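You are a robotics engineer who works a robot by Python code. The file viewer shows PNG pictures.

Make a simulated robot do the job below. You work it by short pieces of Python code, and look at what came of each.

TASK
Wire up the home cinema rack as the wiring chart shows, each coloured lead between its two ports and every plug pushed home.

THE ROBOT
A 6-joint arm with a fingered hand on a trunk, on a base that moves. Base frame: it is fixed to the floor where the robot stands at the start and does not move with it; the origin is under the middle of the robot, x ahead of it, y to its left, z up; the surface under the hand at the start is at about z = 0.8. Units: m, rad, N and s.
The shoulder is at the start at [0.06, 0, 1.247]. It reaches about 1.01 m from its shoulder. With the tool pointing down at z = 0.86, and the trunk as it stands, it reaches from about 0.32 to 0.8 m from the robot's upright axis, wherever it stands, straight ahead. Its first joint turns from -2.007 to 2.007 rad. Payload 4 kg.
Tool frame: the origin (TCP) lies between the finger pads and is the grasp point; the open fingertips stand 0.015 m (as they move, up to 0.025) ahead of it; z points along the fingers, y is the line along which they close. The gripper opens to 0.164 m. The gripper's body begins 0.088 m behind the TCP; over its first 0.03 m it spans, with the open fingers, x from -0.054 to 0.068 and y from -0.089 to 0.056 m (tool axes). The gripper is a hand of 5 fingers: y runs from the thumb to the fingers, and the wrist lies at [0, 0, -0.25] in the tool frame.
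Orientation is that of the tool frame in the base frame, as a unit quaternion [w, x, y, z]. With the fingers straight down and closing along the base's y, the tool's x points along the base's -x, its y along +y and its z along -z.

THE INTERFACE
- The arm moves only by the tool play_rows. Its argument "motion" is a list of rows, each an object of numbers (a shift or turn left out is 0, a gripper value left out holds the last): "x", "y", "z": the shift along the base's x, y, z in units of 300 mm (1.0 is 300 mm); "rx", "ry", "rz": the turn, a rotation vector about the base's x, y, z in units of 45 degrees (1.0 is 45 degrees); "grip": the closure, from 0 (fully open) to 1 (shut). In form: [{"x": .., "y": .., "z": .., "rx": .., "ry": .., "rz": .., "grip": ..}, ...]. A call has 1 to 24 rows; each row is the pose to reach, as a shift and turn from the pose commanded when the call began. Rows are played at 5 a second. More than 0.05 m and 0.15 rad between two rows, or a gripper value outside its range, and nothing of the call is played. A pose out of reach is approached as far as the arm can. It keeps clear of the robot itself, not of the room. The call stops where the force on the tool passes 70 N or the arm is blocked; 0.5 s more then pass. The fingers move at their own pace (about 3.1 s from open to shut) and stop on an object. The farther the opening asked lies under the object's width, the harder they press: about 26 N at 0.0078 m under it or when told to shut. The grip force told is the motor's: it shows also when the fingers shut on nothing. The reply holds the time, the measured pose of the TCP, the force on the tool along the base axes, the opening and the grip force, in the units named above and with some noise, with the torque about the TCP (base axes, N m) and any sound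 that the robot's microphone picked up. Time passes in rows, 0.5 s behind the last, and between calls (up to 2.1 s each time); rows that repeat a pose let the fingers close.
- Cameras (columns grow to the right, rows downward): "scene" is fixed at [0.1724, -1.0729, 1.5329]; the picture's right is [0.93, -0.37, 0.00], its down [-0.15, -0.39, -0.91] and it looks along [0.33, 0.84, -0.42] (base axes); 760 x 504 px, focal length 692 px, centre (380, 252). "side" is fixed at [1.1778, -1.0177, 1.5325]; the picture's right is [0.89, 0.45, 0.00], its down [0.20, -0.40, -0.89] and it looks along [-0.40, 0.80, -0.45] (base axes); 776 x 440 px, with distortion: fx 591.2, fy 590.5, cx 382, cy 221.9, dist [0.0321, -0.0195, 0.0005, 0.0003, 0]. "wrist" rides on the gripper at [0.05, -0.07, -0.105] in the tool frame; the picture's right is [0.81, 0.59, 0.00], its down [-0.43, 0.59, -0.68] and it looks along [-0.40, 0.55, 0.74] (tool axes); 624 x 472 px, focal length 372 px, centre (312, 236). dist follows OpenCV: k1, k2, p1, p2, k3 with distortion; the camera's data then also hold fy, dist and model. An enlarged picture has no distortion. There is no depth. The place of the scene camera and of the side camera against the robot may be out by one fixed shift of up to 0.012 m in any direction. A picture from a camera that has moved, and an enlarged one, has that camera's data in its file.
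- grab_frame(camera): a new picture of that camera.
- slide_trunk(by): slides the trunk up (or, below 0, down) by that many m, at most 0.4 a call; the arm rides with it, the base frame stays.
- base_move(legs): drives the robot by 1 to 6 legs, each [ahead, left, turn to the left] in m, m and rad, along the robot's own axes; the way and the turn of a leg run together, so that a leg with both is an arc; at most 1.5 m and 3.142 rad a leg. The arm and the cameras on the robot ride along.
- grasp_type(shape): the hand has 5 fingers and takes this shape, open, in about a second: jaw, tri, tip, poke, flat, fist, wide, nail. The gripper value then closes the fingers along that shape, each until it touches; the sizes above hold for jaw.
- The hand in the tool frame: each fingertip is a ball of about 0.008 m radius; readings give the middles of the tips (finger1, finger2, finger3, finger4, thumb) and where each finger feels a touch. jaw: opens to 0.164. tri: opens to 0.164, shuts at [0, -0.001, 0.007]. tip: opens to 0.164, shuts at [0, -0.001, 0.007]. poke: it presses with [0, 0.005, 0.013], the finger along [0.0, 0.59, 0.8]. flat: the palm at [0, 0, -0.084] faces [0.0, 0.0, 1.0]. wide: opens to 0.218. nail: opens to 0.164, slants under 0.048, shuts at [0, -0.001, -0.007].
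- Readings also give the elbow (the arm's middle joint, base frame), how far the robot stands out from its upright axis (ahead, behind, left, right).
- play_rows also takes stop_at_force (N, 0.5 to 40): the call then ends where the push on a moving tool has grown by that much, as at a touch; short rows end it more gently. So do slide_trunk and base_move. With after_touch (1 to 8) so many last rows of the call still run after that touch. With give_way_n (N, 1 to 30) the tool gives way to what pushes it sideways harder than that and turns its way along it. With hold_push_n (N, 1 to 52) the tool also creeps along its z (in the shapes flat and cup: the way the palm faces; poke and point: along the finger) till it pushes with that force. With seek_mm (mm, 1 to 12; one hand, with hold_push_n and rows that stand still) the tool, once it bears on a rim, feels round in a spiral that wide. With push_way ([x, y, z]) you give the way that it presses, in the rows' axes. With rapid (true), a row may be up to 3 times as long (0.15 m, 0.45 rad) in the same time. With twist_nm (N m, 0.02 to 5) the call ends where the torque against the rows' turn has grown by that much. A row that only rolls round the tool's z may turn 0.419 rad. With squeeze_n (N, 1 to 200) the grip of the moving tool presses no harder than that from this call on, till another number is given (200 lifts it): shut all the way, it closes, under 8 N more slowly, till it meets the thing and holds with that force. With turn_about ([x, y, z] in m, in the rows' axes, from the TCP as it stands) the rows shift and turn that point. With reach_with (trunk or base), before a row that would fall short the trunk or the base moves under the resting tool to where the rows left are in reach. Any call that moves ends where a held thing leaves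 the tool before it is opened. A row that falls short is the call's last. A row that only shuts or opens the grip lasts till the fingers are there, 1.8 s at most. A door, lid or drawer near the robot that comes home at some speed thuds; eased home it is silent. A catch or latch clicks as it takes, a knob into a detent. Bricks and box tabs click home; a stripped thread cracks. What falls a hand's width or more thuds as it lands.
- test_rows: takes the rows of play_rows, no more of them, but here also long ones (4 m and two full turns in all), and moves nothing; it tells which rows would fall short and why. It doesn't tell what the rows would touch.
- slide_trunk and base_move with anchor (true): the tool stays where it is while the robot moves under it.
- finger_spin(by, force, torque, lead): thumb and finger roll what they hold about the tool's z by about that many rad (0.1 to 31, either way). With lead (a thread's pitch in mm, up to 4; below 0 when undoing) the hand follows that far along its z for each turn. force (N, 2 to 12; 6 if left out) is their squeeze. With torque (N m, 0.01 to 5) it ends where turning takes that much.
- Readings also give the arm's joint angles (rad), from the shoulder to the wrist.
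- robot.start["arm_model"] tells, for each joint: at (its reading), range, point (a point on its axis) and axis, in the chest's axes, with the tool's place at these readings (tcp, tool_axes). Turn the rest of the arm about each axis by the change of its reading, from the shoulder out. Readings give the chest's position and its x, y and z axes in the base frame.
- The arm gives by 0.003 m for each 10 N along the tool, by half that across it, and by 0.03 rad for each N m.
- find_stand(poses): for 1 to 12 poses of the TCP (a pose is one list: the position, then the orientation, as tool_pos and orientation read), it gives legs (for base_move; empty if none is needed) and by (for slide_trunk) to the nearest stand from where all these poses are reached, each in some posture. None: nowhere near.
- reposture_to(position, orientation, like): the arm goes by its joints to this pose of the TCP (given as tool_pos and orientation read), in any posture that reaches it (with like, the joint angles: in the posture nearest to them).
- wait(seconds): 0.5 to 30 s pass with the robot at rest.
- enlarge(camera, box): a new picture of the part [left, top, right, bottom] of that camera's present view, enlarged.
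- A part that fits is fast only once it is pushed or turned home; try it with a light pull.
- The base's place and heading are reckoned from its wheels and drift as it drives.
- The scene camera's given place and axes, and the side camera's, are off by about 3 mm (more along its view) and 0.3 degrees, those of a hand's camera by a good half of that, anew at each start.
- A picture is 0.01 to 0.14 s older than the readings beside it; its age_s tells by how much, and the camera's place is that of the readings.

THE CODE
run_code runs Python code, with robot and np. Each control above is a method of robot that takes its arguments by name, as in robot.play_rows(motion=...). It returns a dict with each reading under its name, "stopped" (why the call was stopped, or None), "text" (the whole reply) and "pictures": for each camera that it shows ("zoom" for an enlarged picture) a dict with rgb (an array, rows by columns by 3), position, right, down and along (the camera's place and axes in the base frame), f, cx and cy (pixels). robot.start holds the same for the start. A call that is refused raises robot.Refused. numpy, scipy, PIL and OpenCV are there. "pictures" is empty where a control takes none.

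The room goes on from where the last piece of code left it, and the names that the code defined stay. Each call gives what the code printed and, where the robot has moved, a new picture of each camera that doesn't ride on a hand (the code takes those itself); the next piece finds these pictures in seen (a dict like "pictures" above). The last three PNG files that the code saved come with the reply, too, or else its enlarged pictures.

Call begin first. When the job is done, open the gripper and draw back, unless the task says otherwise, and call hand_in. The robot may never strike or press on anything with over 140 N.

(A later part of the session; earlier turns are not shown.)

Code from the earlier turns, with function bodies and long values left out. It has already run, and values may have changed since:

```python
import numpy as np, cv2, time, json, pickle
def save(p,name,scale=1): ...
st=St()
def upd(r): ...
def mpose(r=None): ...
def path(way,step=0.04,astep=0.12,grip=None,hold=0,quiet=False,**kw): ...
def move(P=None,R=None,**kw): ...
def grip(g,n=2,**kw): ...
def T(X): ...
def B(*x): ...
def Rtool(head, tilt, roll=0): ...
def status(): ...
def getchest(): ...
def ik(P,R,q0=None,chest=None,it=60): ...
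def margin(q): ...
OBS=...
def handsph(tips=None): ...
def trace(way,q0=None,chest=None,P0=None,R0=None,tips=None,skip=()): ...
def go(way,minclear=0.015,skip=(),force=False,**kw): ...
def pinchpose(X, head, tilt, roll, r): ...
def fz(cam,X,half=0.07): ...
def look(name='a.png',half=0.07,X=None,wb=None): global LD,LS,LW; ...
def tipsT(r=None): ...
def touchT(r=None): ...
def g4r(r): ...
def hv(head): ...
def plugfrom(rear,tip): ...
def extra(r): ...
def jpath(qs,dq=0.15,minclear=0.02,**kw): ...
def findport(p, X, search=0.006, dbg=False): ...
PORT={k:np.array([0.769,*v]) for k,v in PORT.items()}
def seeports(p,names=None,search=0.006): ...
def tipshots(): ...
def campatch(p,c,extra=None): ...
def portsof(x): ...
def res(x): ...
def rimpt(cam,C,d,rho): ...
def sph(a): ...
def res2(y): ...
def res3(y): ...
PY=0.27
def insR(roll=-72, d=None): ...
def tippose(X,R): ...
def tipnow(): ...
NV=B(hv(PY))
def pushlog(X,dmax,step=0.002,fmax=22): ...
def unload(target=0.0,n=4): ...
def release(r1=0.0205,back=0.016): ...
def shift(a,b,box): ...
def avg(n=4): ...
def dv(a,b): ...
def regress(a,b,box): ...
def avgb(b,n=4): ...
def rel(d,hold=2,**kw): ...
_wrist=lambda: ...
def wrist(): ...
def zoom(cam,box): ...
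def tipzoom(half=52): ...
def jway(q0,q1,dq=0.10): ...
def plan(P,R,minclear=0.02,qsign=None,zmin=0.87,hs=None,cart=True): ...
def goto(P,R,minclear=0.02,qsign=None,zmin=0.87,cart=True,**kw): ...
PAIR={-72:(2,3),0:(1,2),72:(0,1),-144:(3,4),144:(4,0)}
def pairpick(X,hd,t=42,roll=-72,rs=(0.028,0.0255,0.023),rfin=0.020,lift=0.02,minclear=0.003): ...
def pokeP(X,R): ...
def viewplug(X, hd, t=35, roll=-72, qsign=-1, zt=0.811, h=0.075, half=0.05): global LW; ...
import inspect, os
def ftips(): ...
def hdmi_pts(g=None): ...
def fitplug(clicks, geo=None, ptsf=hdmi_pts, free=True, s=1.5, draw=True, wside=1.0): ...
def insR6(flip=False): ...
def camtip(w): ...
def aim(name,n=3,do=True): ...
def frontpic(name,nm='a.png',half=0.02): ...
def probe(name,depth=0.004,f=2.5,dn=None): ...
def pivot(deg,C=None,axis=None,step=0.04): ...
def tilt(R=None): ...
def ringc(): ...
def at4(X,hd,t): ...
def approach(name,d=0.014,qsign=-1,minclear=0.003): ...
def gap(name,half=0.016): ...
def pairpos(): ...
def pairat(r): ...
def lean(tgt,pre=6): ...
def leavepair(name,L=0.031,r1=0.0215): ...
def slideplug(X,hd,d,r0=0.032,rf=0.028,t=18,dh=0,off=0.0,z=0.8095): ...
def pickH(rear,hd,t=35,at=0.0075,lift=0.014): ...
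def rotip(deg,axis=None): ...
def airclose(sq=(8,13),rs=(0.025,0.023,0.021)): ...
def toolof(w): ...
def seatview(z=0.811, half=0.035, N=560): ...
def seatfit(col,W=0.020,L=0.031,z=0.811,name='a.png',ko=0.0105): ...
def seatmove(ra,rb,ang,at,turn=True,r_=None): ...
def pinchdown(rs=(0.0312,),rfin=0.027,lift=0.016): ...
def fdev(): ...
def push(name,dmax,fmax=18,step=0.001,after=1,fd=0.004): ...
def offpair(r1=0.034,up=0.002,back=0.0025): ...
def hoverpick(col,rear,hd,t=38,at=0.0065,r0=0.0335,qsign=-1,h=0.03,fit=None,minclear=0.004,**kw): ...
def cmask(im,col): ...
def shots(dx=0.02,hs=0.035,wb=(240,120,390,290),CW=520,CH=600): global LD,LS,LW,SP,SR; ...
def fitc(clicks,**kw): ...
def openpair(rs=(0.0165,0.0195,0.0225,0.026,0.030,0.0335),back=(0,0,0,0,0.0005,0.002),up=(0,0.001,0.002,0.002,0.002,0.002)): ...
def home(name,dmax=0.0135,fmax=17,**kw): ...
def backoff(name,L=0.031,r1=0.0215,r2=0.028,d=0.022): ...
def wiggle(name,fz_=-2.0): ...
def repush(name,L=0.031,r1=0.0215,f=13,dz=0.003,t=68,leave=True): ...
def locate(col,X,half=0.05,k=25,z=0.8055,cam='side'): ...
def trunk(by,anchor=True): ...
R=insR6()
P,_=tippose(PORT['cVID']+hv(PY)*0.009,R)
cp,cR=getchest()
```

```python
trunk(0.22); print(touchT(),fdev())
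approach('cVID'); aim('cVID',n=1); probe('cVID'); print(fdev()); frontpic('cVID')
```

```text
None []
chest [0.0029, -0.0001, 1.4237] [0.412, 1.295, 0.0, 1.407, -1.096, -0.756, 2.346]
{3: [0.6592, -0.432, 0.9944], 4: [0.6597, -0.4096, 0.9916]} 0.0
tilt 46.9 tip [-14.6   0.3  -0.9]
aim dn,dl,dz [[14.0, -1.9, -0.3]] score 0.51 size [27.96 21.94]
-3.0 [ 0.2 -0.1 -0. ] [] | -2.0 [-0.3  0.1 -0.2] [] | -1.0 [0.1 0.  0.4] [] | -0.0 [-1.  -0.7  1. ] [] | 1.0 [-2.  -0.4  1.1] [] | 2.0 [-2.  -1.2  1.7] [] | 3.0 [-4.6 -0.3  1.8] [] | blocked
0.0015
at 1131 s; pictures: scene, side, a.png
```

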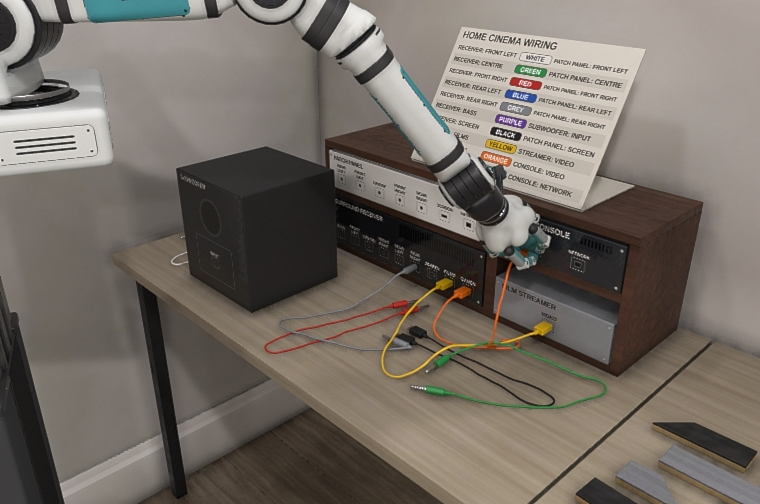

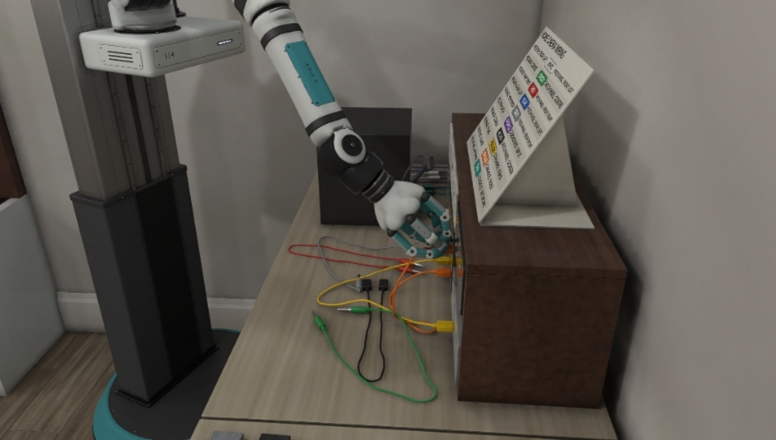

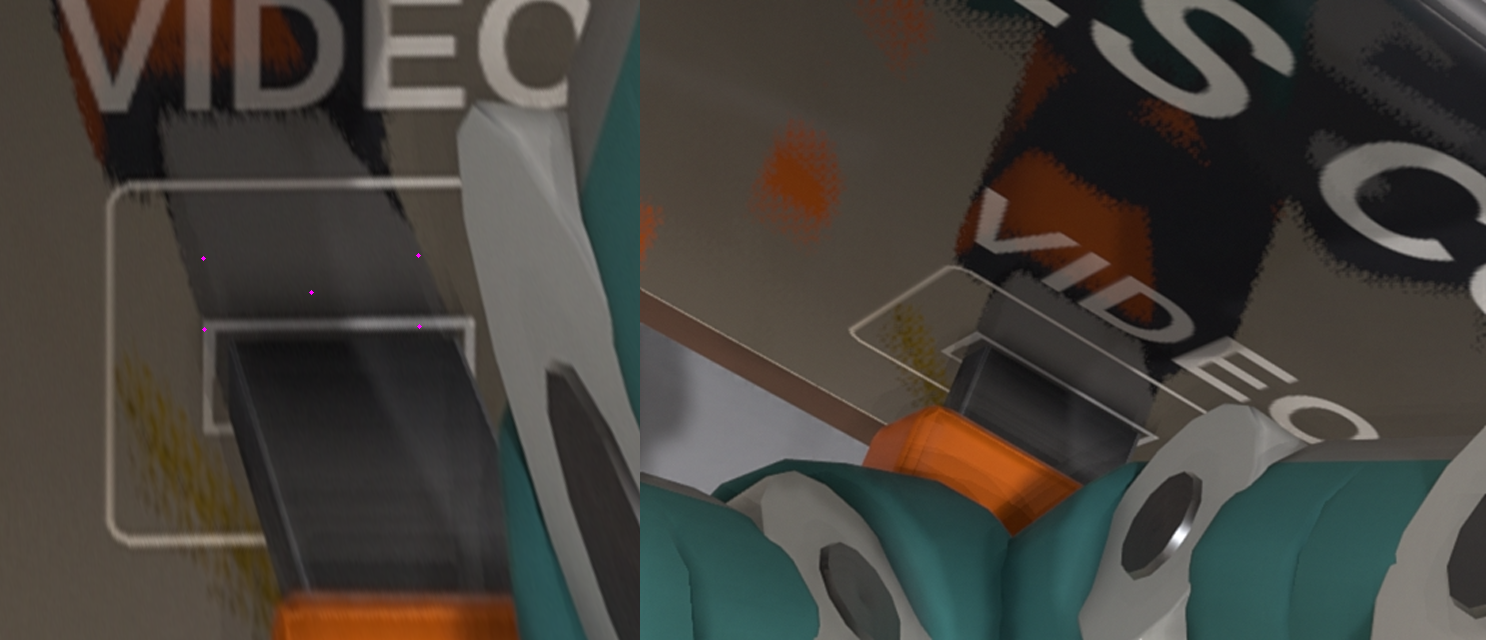

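```python
def hold2(Ft,n=2,tol=0.8):
    Ft=np.array(Ft,float)
    for i in range(n):
        r=upd(robot.wait(seconds=0.5)); F=T(r['mean force'] if 'mean force' in r else r['force']); e=F-Ft
        if np.abs(e).max()<tol: break
        d=B(e/np.array([1700,2600,2600])); r=upd(robot.play_rows(motion=[dict(x=d[0]/.3,y=d[1]/.3,z=d[2]/.3)]*2))
        if r['stopped']: st.P,st.R=mpose()
        else: st.P=st.P+d
    return F
def lean(tgt,Ft=(-8,0,-2.0),name=None,stepd=4):
    o=[]
    for k in range(14):
        if tilt()>tgt-0.5: break
        w=pivot(min(stepd,tgt-tilt())); t=trace(w)
        if t['margin']<0.03 or t['clear'].get('table',(1,))[0]<0.012: print('lean limit',t); break
        r=path(w,hold=1,quiet=True); F=hold2(Ft,n=4 if r['stopped'] else 2); o.append((round(tilt()),F.round(1).tolist(),bool(r['stopped'])))
    print(o)
move(st.P+[0,0,0.0006],quiet=True)
ok=push('cVID',0.0135,fmax=18,after=2); G=[gap('cVID')]
if ok:
    lean(60); G.append(gap('cVID')); lean(73); G.append(gap('cVID')); print(touchT(),((tipsT()-PORT['cVID'])*1000).round(1).tolist())
save(np.hstack([g[60:400,160:620] for g in G]),'b.png')
```

```text
4.0/0.4 [-4.7, -0.1, 2.2] | 5.0/3.0 [-5.8, -0.6, 2.0] | 6.0/3.6 [-6.8, 0.1, 2.4] | 7.0/2.5 [-9.5, -0.2, 3.0] | 8.0/2.6 [-9.2, -0.5, 2.8] | 9.0/4.5 [-10.6, -0.1, 3.6] | 10.0/5.0 [-11.5, -0.5, 3.4] | 11.0/6.5 [-8.5, -0.3, 3.1]['heard: snap'] | 12.0/8.6 [-9.2, -0.4, 3.4] | 13.0/8.6 [-8.1, -0.8, 2.9]
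[(51, [-8.6, 0.1, -0.7], False), (55, [-8.6, -0.8, -2.5], False), (59, [-8.3, 0.2, -1.4], False), (60, [-8.4, 0.1, -2.3], False)]
[(63, [-7.5, 0.0, -1.7], True), (67, [-7.3, -0.4, -2.0], True), (71, [-8.7, 0.7, -2.5], False), (73, [-9.6, -0.1, -1.3], False)]
{3: [0.7441, -0.428, 0.9946], 4: [0.7436, -0.405, 0.9975]} [[-25.6, -1.8, 18.1], [-24.8, -9.7, 13.3], [-25.8, -15.4, 4.1], [-25.0, 14.9, 5.4], [-24.3, 7.2, 14.9]]
at 1162 s; pictures: scene, side, b.png
```

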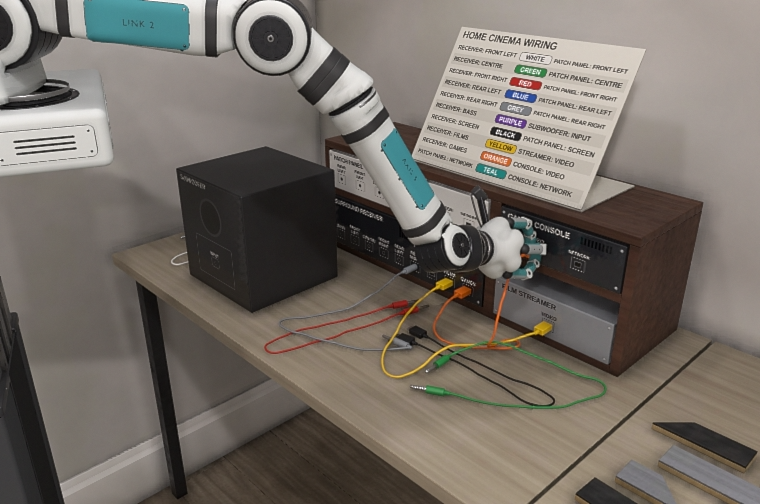

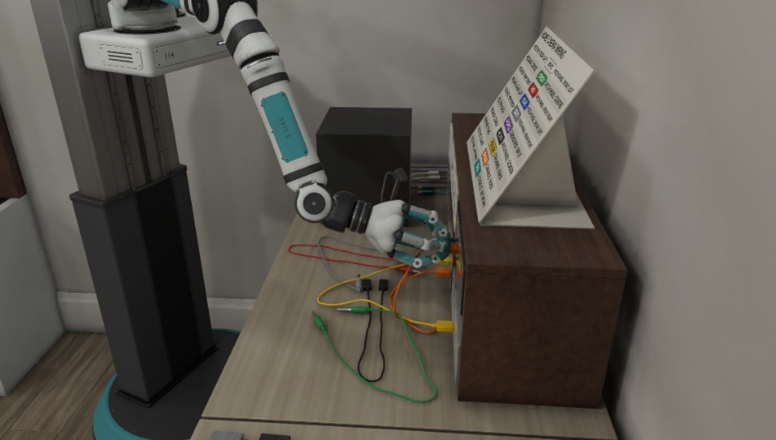

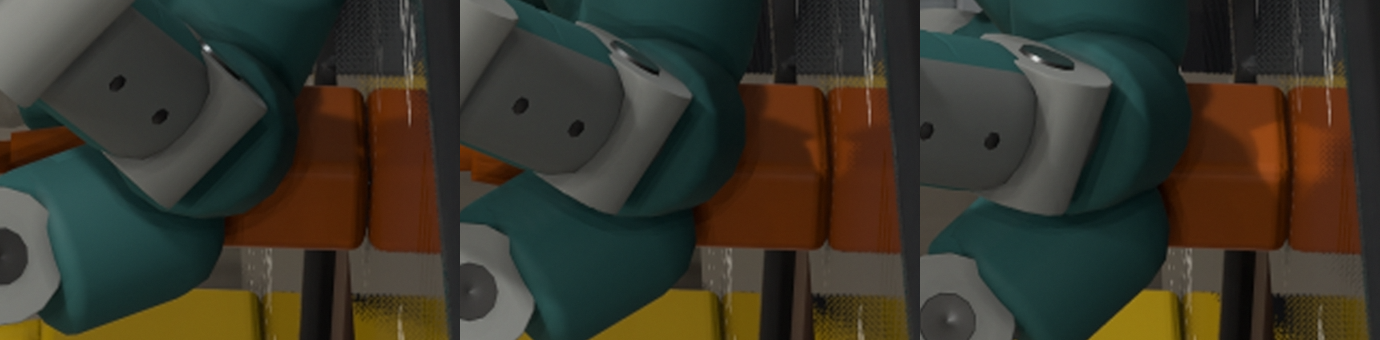

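```python
lean(80); print(hold2((-3,0,-1.5),n=3)); openpair(); g=gap('cVID'); save(g[60:400,160:620],'c.png')
if not touchT(): repush('cVID',t=76,dz=0.004)
```

```text
[(77, [-7.0, -1.0, -2.3], False), (80, [-7.5, -0.2, -2.2], False)]
[-3.9284 -0.8072 -2.71  ]
open 0.0517 [0.6 1.  0.8] {} []
behind {} [[-49.2, -10.9, 10.5], [-48.2, 9.6, 9.8]]
[(-45.2, -0.2), (-44.4, -0.4), (-44.4, -3.7), (-43.4, -5.5), (-43.8, -8.8), (-41.9, -11.3), (-41.8, -14.2)] [-14.2   2.9  -0.2] {3: [0.7361, -0.427, 0.9929], 4: [0.7362, -0.405, 0.9929]}
[[-14.6, 2.3, -1.0], [-14.2, 1.3, -1.9], [-14.8, 1.7, -2.2]] [-15.9   2.   -1.6] []
left None {}
at 1192 s; pictures: scene, side, c.png, b.png
```

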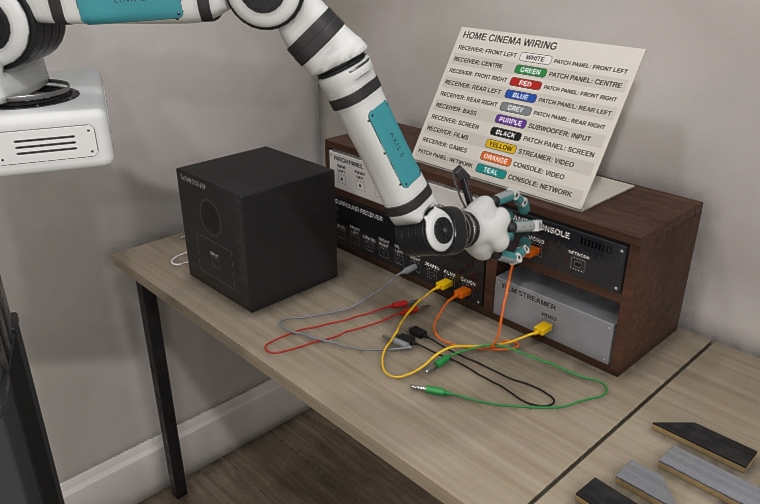

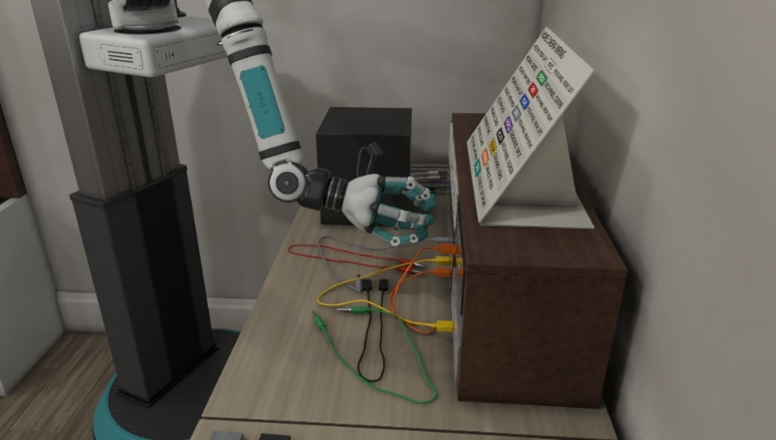

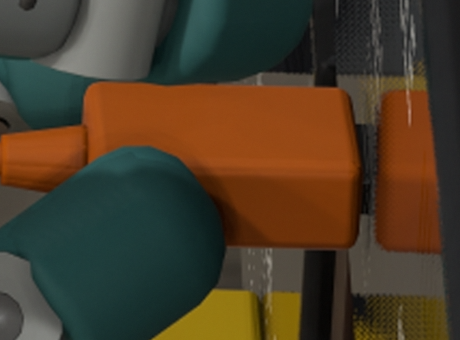

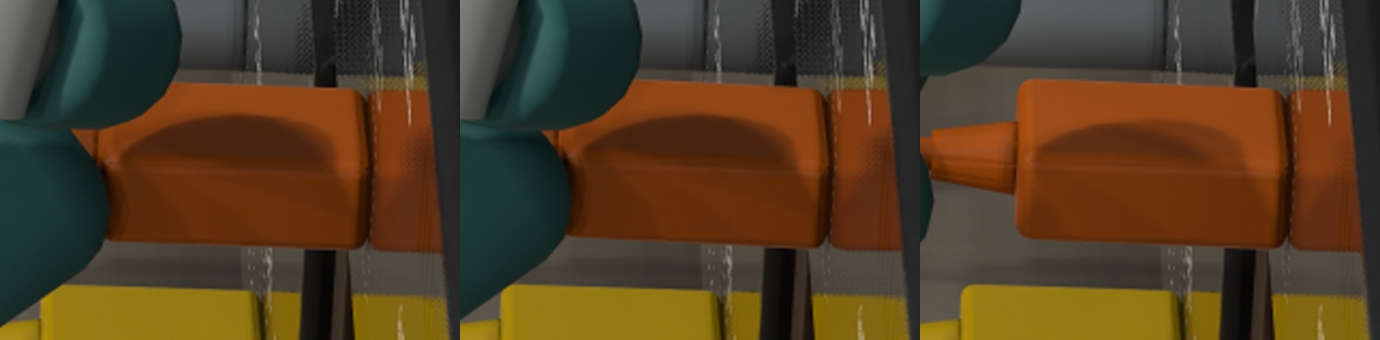

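```python
go([(st.P+B(-0.07,0,0.02),st.R)]); trunk(-0.15)
viewplug((0.60,-0.25),85,t=25,h=0.085,half=0.085,qsign=None); status()
```

```text
None []
chest [0.0026, 0.0001, 1.2741] [0.485, 0.85, 0.0, 1.799, -1.038, -1.038, 2.32]
T [ 0.5993 -0.2598  0.9097] q [-0.192, 0.697, 0.684, 0.101] F [0.2, 0.4, 0.0] open 0.1139 gf 0.0 J [0.188, 1.072, 0.0, 1.326, -2.681, -1.002, 2.672] base [0.0003, -0.0001, 0.005] trunk [-0.802, 0.188]
at 1202 s; pictures: scene, side, a.png
```

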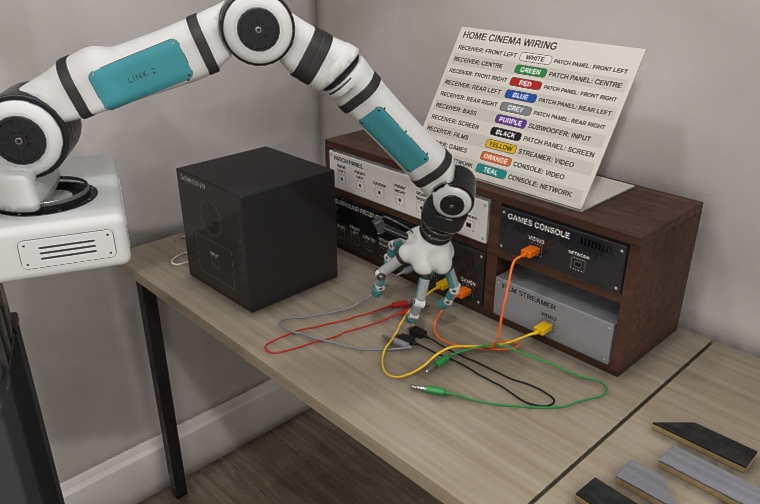

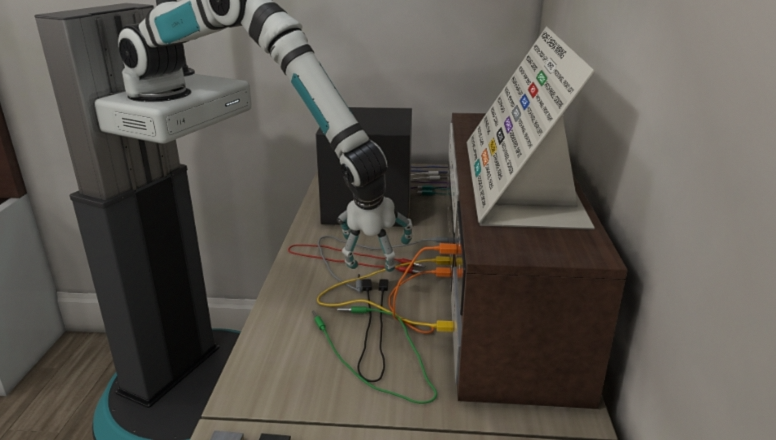

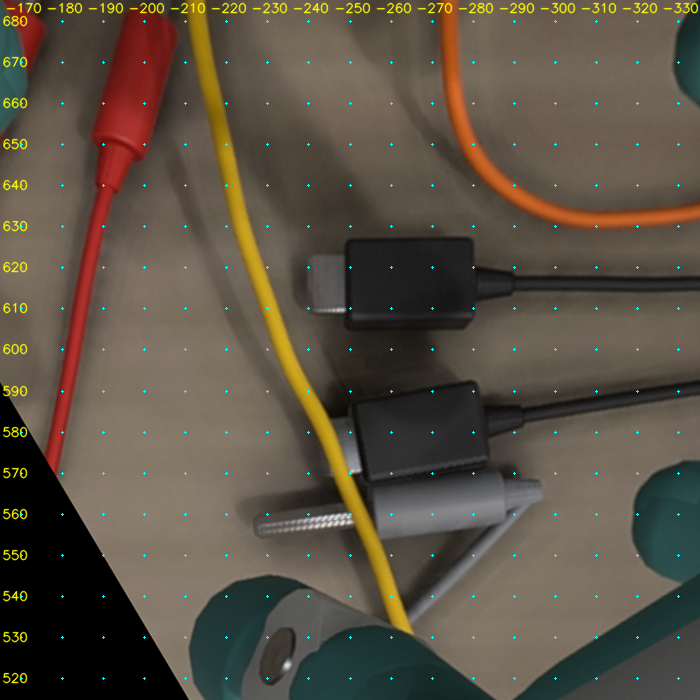

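```python
def separate(X,hd,d,r0=0.0315,rf=0.028,t0=18,t1=38,r1=0.0335,off=0.0,dh=0,zmax=0.8135,fwd=-0.003):
    X=np.array(X,float)+hv(hd+90)*off; st.pair=PAIR[-72]
    grip(g4r(r0),3,squeeze_n=200)
    P,R=pinchpose(B(X[0],X[1],0.808),hd,t0,-72,r0)
    go([(P+[0,0,0.035],R),(P+[0,0,0.012],R)],step=0.015,hold=1,skip=('table',),minclear=0.003)
    r=move(P+[0,0,-0.005],step=0.002,stop_at_force=3,quiet=True); zz=tipsT()[2:4,2]; print('down',zz,touchT())
    if zz.max()>zmax: move(st.P+[0,0,0.02]); raise Exception('tips high')
    upd(robot.play_rows(motion=[{'grip':g4r(rf)}]*3)); print(touchT())
    X2=np.array([X[0]+d[0],X[1]+d[1],0.8095])
    go([(st.P+[0,0,0.0015],st.R),pinchpose(B(X2),hd+dh,t0,-72,r0)],step=0.004,astep=0.05,skip=('table',),minclear=0.003,quiet=True); print(touchT())
    grip(g4r(r1),3); X2=X2+hv(hd+dh)*fwd+[0,0,0.004]
    go([pinchpose(B(X2),hd+dh,t0+(t1-t0)*s,-72,r1) for s in(0.33,0.66,1)],step=0.004,astep=0.05,skip=('table',),minclear=0.003,hold=2,quiet=True); print(touchT(),T(st.r['mean force']))
    save(bright(seatview()),'a.png')
def bright(im,g=0.65): return (255*(im/255.)**g).astype(np.uint8)
rear,hd=plugfrom((473,279),(346,280))
separate(rear+hv(hd)*0.011,hd,(0.014,0.0),off=-0.0008)
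save(fz('scene',B(0.63,-0.27,0.83),0.07),'b.png')
```

```text
rear [ 0.6171 -0.28    0.811 ] head 90.5 len 0.0309
down [0.8122 0.8117] {4: [0.5893, -0.2829, 0.8121]}
{3: [0.6281, -0.2734, 0.8109], 4: [0.5993, -0.2767, 0.8124]}
{3: [0.6423, -0.264, 0.8114], 4: [0.6208, -0.2628, 0.8125]}
{} [-0.3358  0.1033  0.81  ]
at 1215 s; pictures: scene, side, a.png, b.png
```

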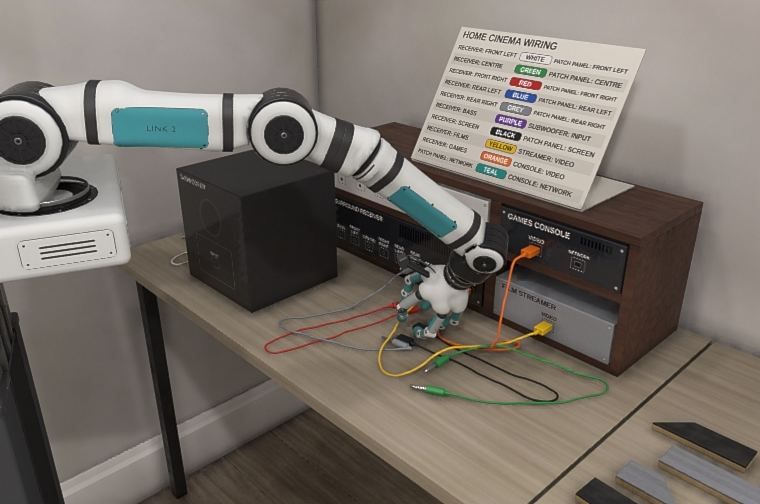

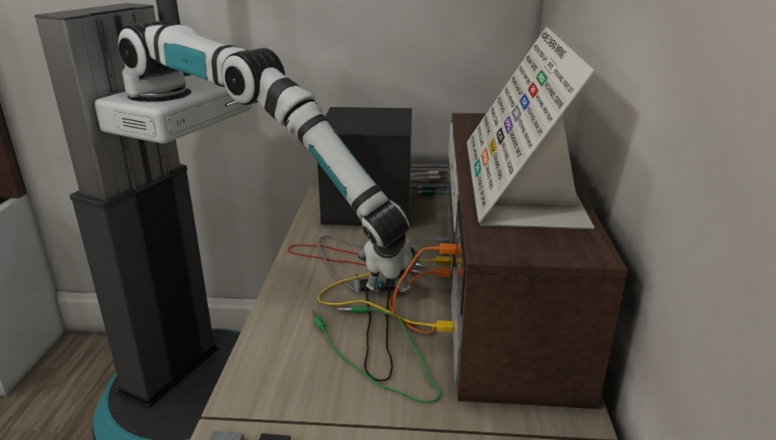

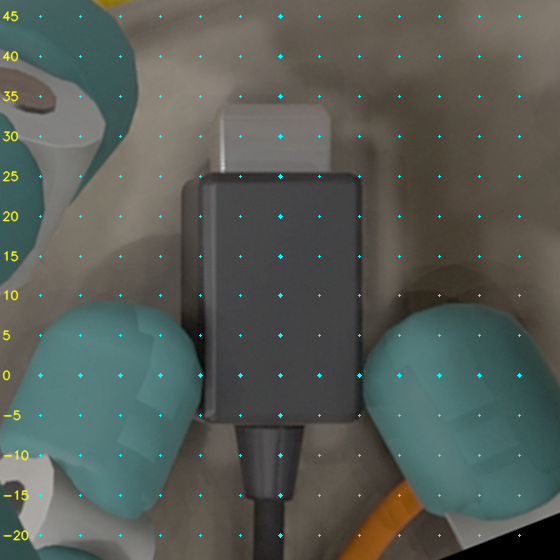

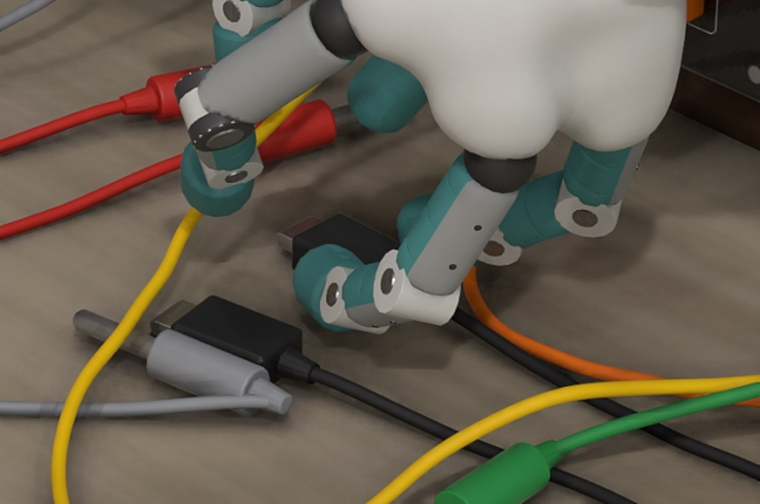

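```python
seatmove(-0.0058,0.0,0,0.0068); pinchdown(lift=0.018); airclose(); os.remove('a.png')
```

```text
down [0.8103 0.8109] {}
lift {3: [0.643, -0.2635, 0.8282], 4: [0.6211, -0.2642, 0.8287]}
8 0.0071 8.2 [3, 4] [[7.3, 0.5, 10.5], [1.6, 9.0, 6.4], [-8.6, 17.9, 6.0], [-18.4, -13.1, 5.8], [-0.4, -6.1, 4.7]] []
13 0.0066 9.2 [3, 4] [[7.9, 1.9, 8.5], [-0.5, 9.6, 5.7], [-7.4, 15.7, 5.5], [-13.7, -15.6, 3.4], [0.2, -4.5, 4.3]] []
0.0066 8.9 [3, 4] [[7.3, 2.8, 8.0], [-0.5, 9.6, 5.7], [-7.4, 15.7, 5.5], [-13.7, -15.6, 3.4], [-0.7, -5.2, 5.0]]
at 1233 s; pictures: scene, side, b.png
```

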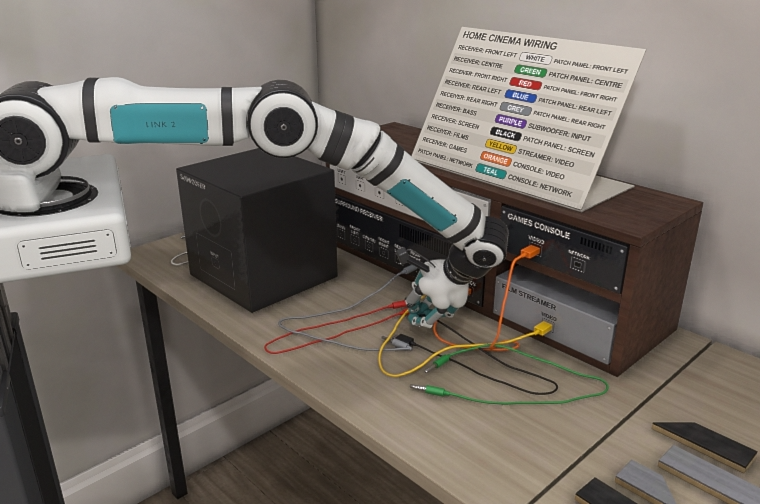

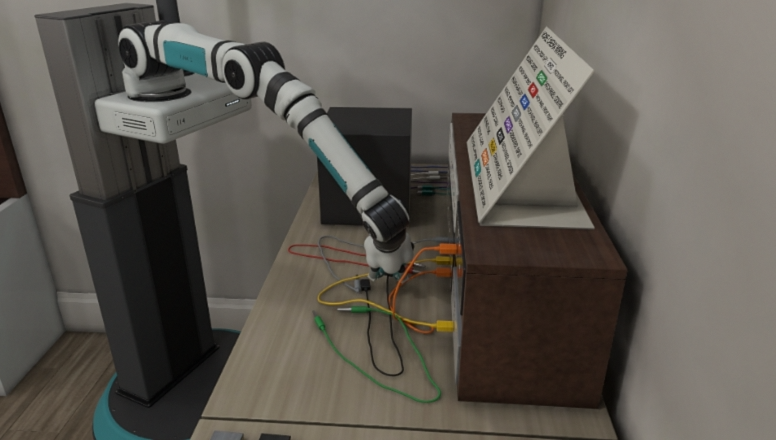

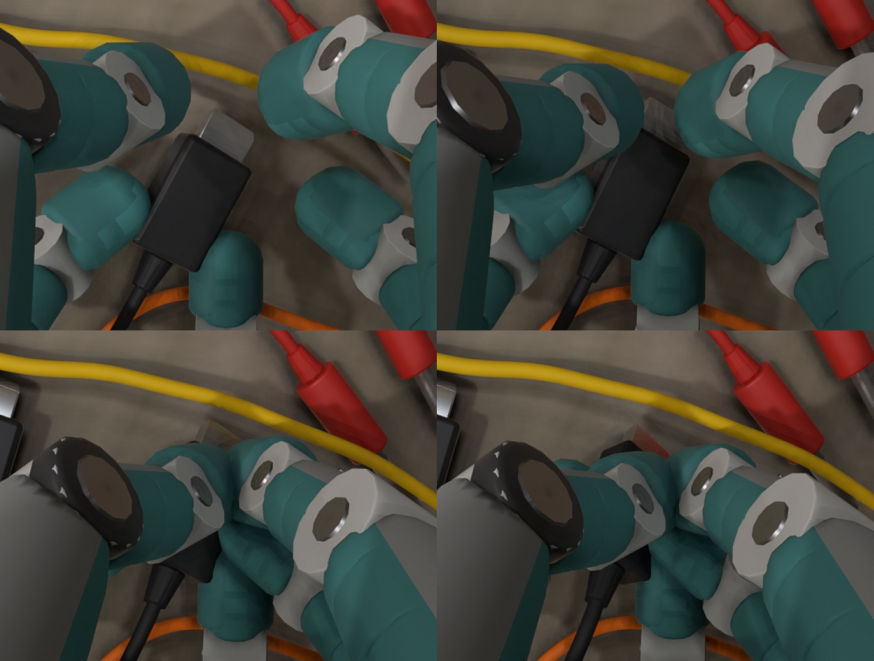

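```python
w=[(st.P+B(-0.01,0,0.04),st.R),(B(0.60,-0.20,0.895),Rtool(55,52,-72)),(B(0.65,-0.17,0.895),Rtool(0,68,-72))]
print(trace(w)); go(w,step=0.012,astep=0.06,hold=3); print(touchT(),st.r['grip_force'],ftips()); shots(); os.remove('b.png')
```

```text
{'q': array([ 0.  ,  1.13,  0.  ,  1.98, -0.39, -1.15,  1.9 ]), 'margin': 0.09, 'maxstep': 0.1, 'err': 0.0, 'clear': {'table': (0.041, 'tip')}}
  > ['stopped in row 16: the held thing left the tool; the commanded pose is now the measured one']
  STOPPED stopped in row 16: the held thing left the tool; the commanded pose is now the measured one
Traceback (most recent call last):
  File "code161", line 2, in <module>
    print(trace(w)); go(w,step=0.012,astep=0.06,hold=3); print(touchT(),st.r['grip_force'],ftips()); shots(); os.remove('b.png')
                     ~~^^^^^^^^^^^^^^^^^^^^^^^^^^^^^^^^
Exception: stopped stopped in row 16: the held thing left the tool; the commanded pose is now the measured one
at 1236 s; pictures: scene, side
```

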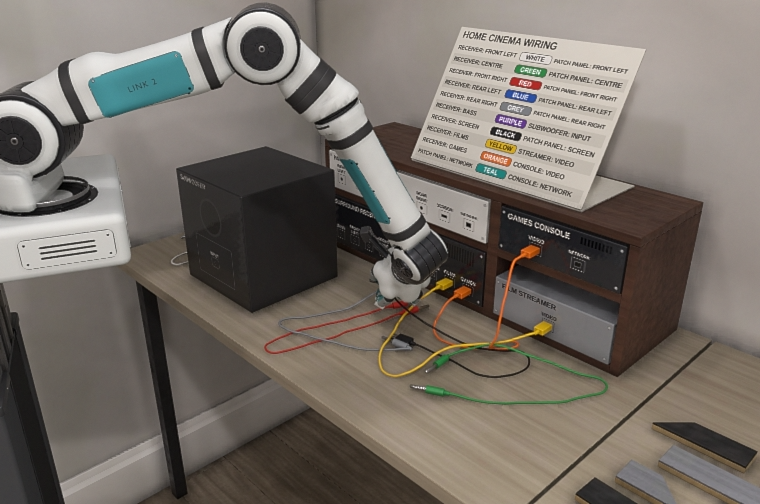

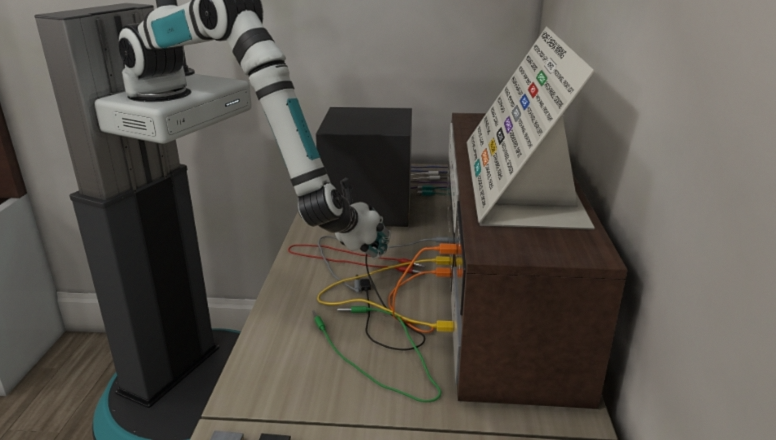

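```python
print(touchT(),st.r['grip_force'],ftips())
def carry(w,**kw):
    kw.setdefault('step',0.012); kw.setdefault('astep',0.06); kw.setdefault('hold',3)
    for i,p in enumerate(w):
        k=dict(kw); 
        if i<len(w)-1: k['hold']=0
        for n in range(5):
            try: go([p],quiet=True,**k); break
            except Exception as e:
                if 'left the tool' in str(e) and len(touchT())>=2: print('  (false stop)'); continue
                raise
if len(touchT())>=2:
    carry(w[-1:]); print(touchT(),st.r['grip_force'],ftips()); shots()
```

```text
{3: [0.6095, -0.2129, 0.8816], 4: [0.5904, -0.1987, 0.8825]} 11.7 [[7.3, 2.8, 8.0], [-0.6, 7.8, 5.2], [-7.4, 15.7, 5.5], [-13.7, -15.6, 3.4], [0.6, -5.1, 4.3]]
  (false stop)
  (false stop)
{3: [0.6563, -0.1798, 0.8829]} 12.8 [[6.7, 3.4, 8.6], [-2.8, 7.9, 4.0], [-7.9, 15.5, 4.4], [-10.7, -13.7, 3.6], [0.1, -4.3, 3.4]]
at 1243 s; pictures: scene, side, a.png
```

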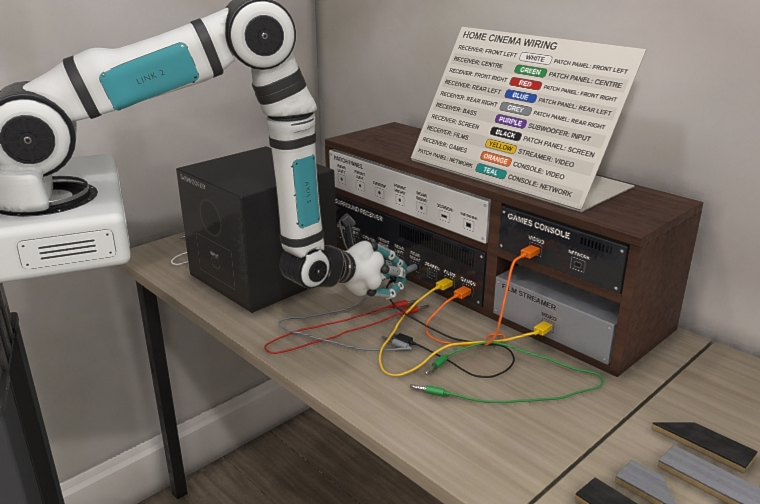

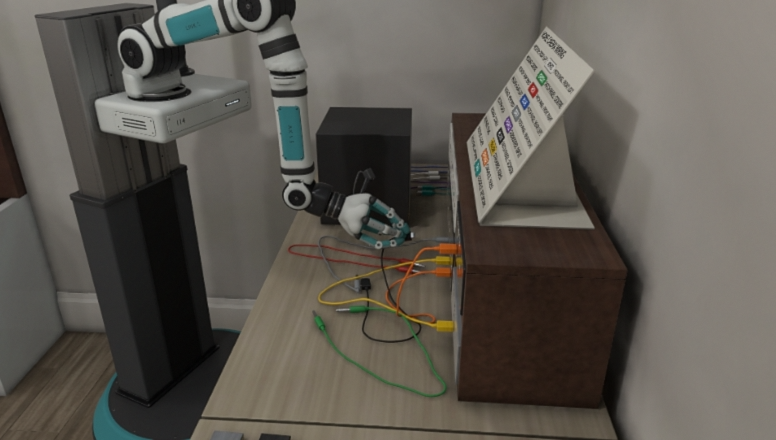

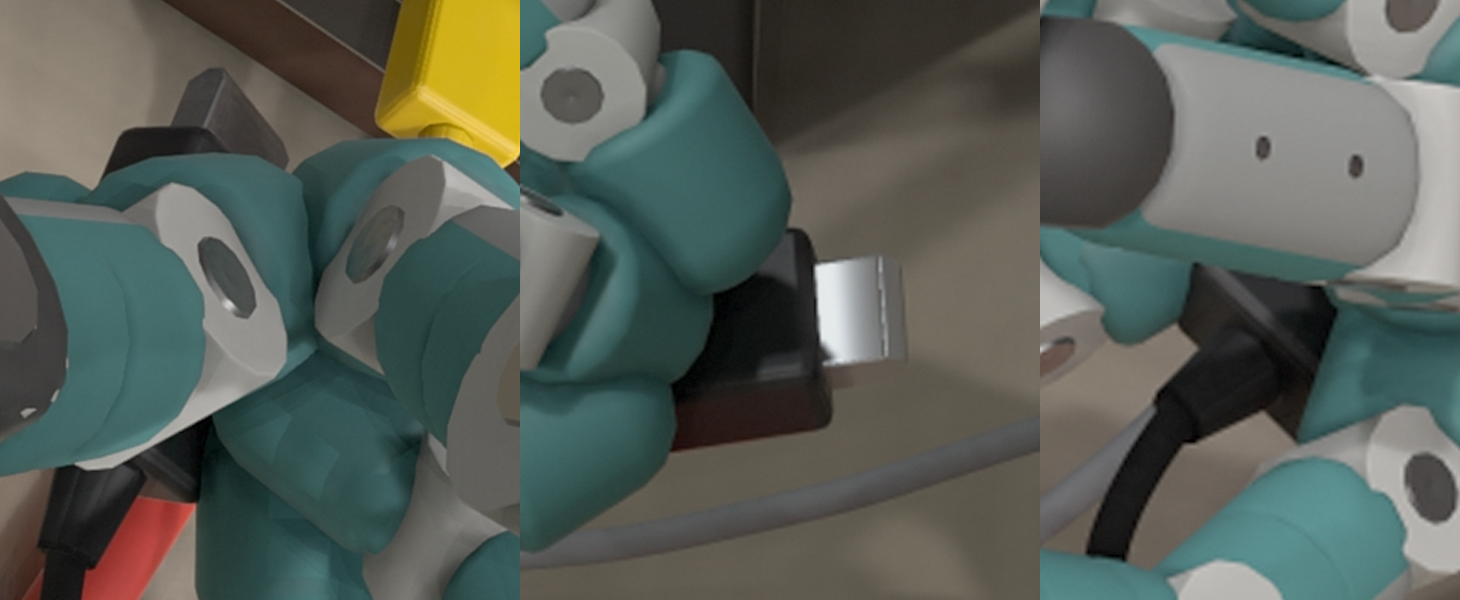

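```python
def seat(name,hw=0.010,hh=0.0055,L=0.043):
    X=PORT[name]; OBS['pl_'+name]=([X[0]-L,X[1]-hw,X[2]-hh],[X[0],X[1]+hw,X[2]+hh])
for k in('rFILMS','rGAMES','sVID','cVID'): seat(k)
seat('rRR',0.007,0.007)
x=fitc({'w':{'tTL':(223,67),'tTR':(291,152),'tBL':(192,74),'fTL':(205,128),'fBL':(122,132),'e':(66,556)},
 'd':{'tTL':(900,255),'tTR':(907,358),'tBR':(908,378),'bTL':(815,265),'bTR':(823,366),'bBR':(825,389),'fTL':(803,229),'fTR':(819,377),'fBR':(830,425),'fBR-rBR':(676,449)},
 's':{'e':(1175,417),'rBR':(1298,440)}},draw=True)
R=insR6(); P,_=tippose(PORT['rSCR']+hv(PY)*0.009,R); print(tilt(R),trace([(P-NV*0.03,R),(P,R)]))
r=upd(robot.play_rows(motion=[{'grip':1.0}]*6,squeeze_n=10)); upd(robot.wait(seconds=3)); print(touchT(),st.r['grip_force'],ftips())
```

```text
tip T [ 0.6853 -0.1651  0.8823] tool [-0.0001 -0.0051  0.0375] ypr [ -0.1 -10.3  27.3] sd [0.73 0.16 0.76] [1.  0.7 0.5]
geo [13.7  4.4  9.  20.  11.  31.  11. ] camshift [ 0.4 -0.6 -0.5 -1.2] res 4.0 1.13
61.6585610826731 {'q': array([-0.23,  1.2 ,  0.  ,  1.68,  0.15, -0.83,  1.29]), 'margin': 0.3, 'maxstep': 0.08, 'err': 0.0, 'clear': {'table': (0.028, 'knuckle'), 'sub': (0.055, 'cam'), 'rack': (0.003, 'tip'), 'pl_rFILMS': (0.012, 'knuckle'), 'pl_rRR': (0.01, 'knuckle')}}
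{3: [0.6559, -0.1798, 0.8823]} 9.7 [[6.7, 3.4, 8.6], [-2.8, 7.9, 4.0], [-7.9, 15.5, 4.4], [-11.6, -14.5, 2.7], [0.1, -4.3, 3.4]]
at 1249 s; pictures: scene, side, a.png
```

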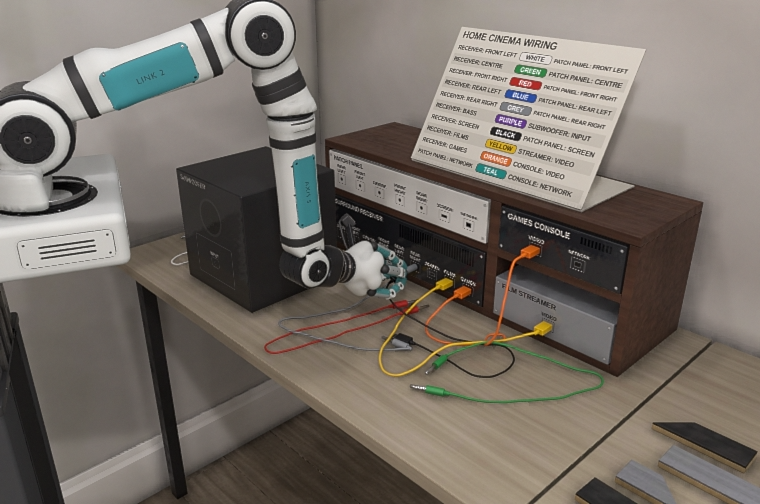

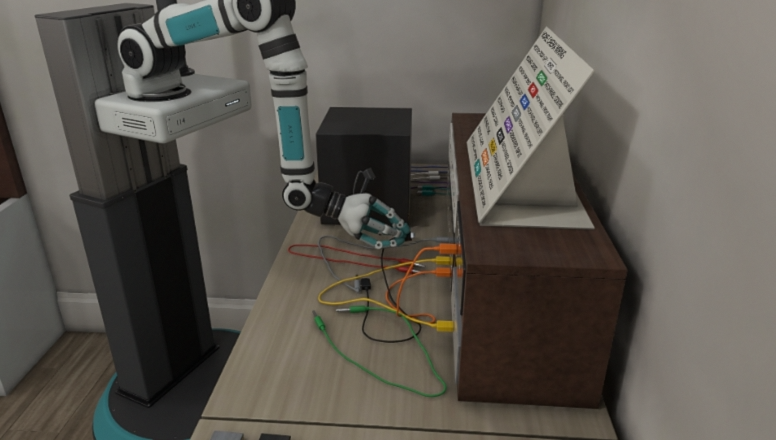

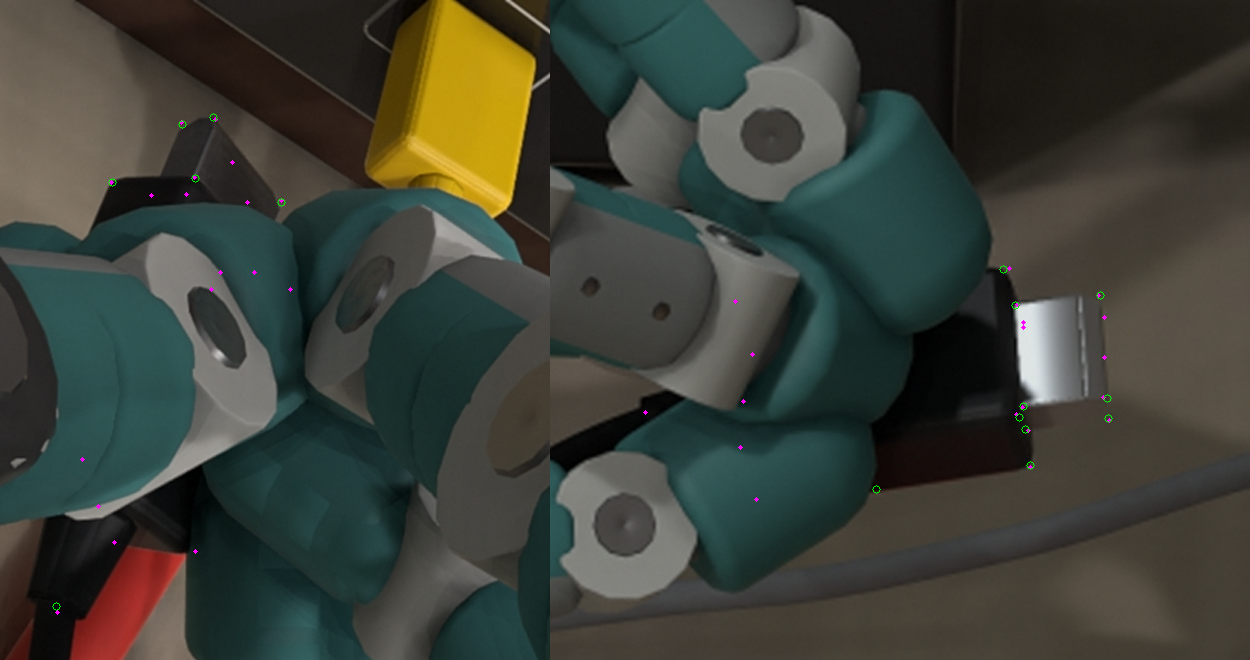

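```python
st.f0=np.array(st.r['fingertips'])
approach('rSCR'); aim('rSCR',n=1); probe('rSCR'); print(fdev()); frontpic('rSCR')
```

```text
tilt 61.7 tip [-13.   -0.5   0.3]
aim dn,dl,dz [[14.1, -2.1, -0.5]] score 0.8 size [27.69 21.98]
-3.0 [ 0.  -0.1 -0.5] [] | -2.0 [-0.  -0.5 -0.1] [] | -1.0 [ 0.1  0.3 -0.1] [] | -0.0 [-1.7 -0.3  0. ] [] | 1.0 [-2.7 -0.   0. ] [] | blocked
0.0
at 1260 s; pictures: scene, side, a.png
```

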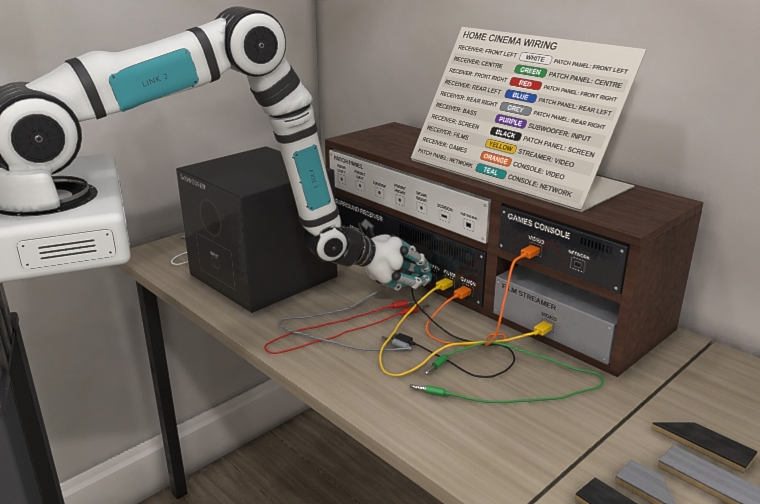

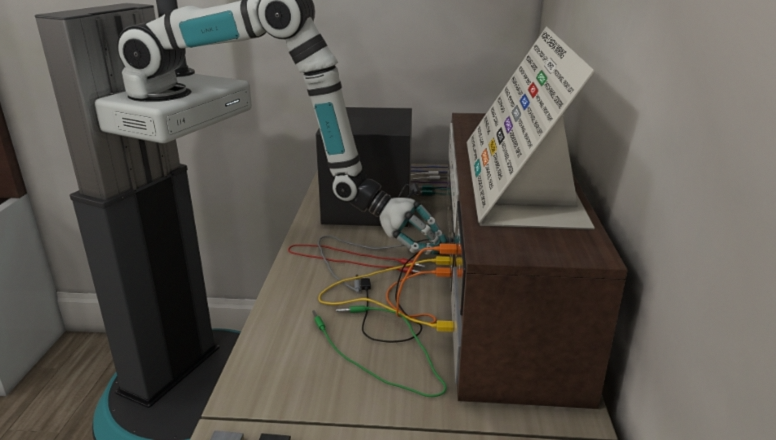

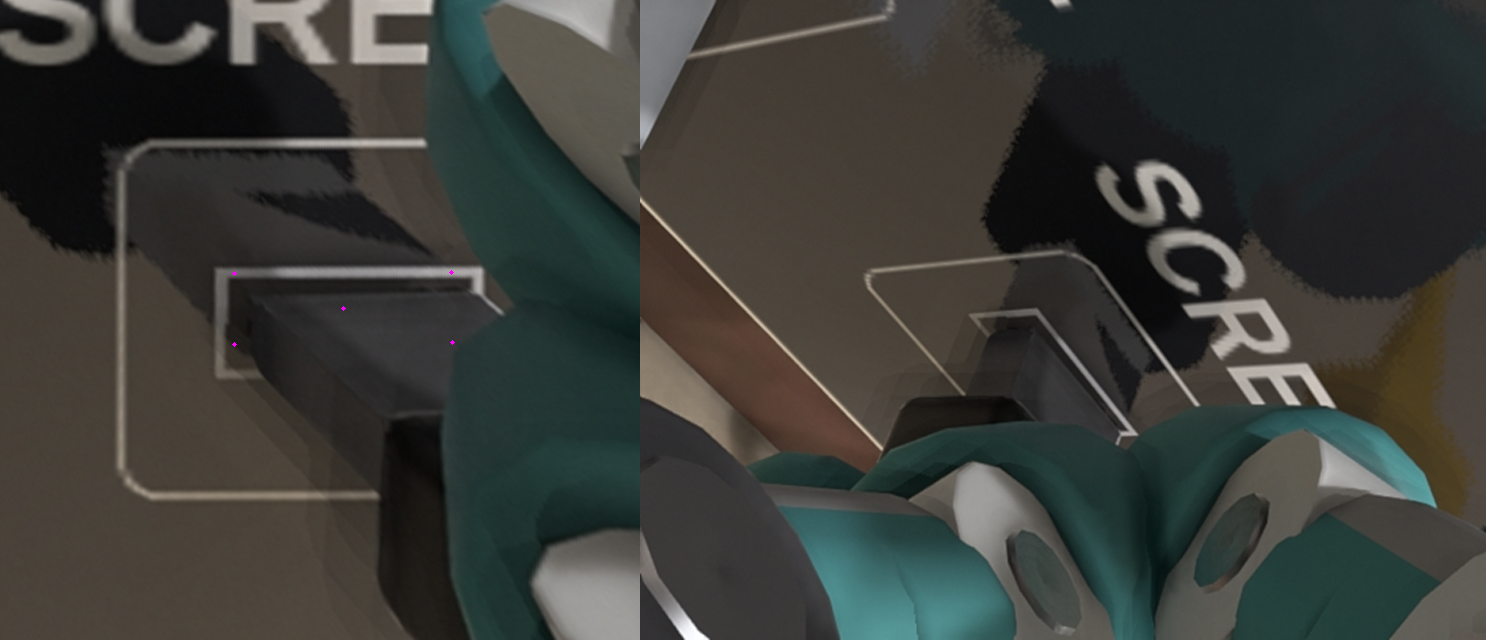

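```python
move(st.P+B(-0.0007,0.0008,0.0005),hold=1,quiet=True)
ok=push('rSCR',0.0135,fmax=16,after=1); print(touchT())
look('a.png',0.04,wb=[200,110,430,284])
```

```text
1.3/1.9 [0.2, -0.1, -0.2] | fdev 10.9
{}
at 1264 s; pictures: scene, side, a.png
```

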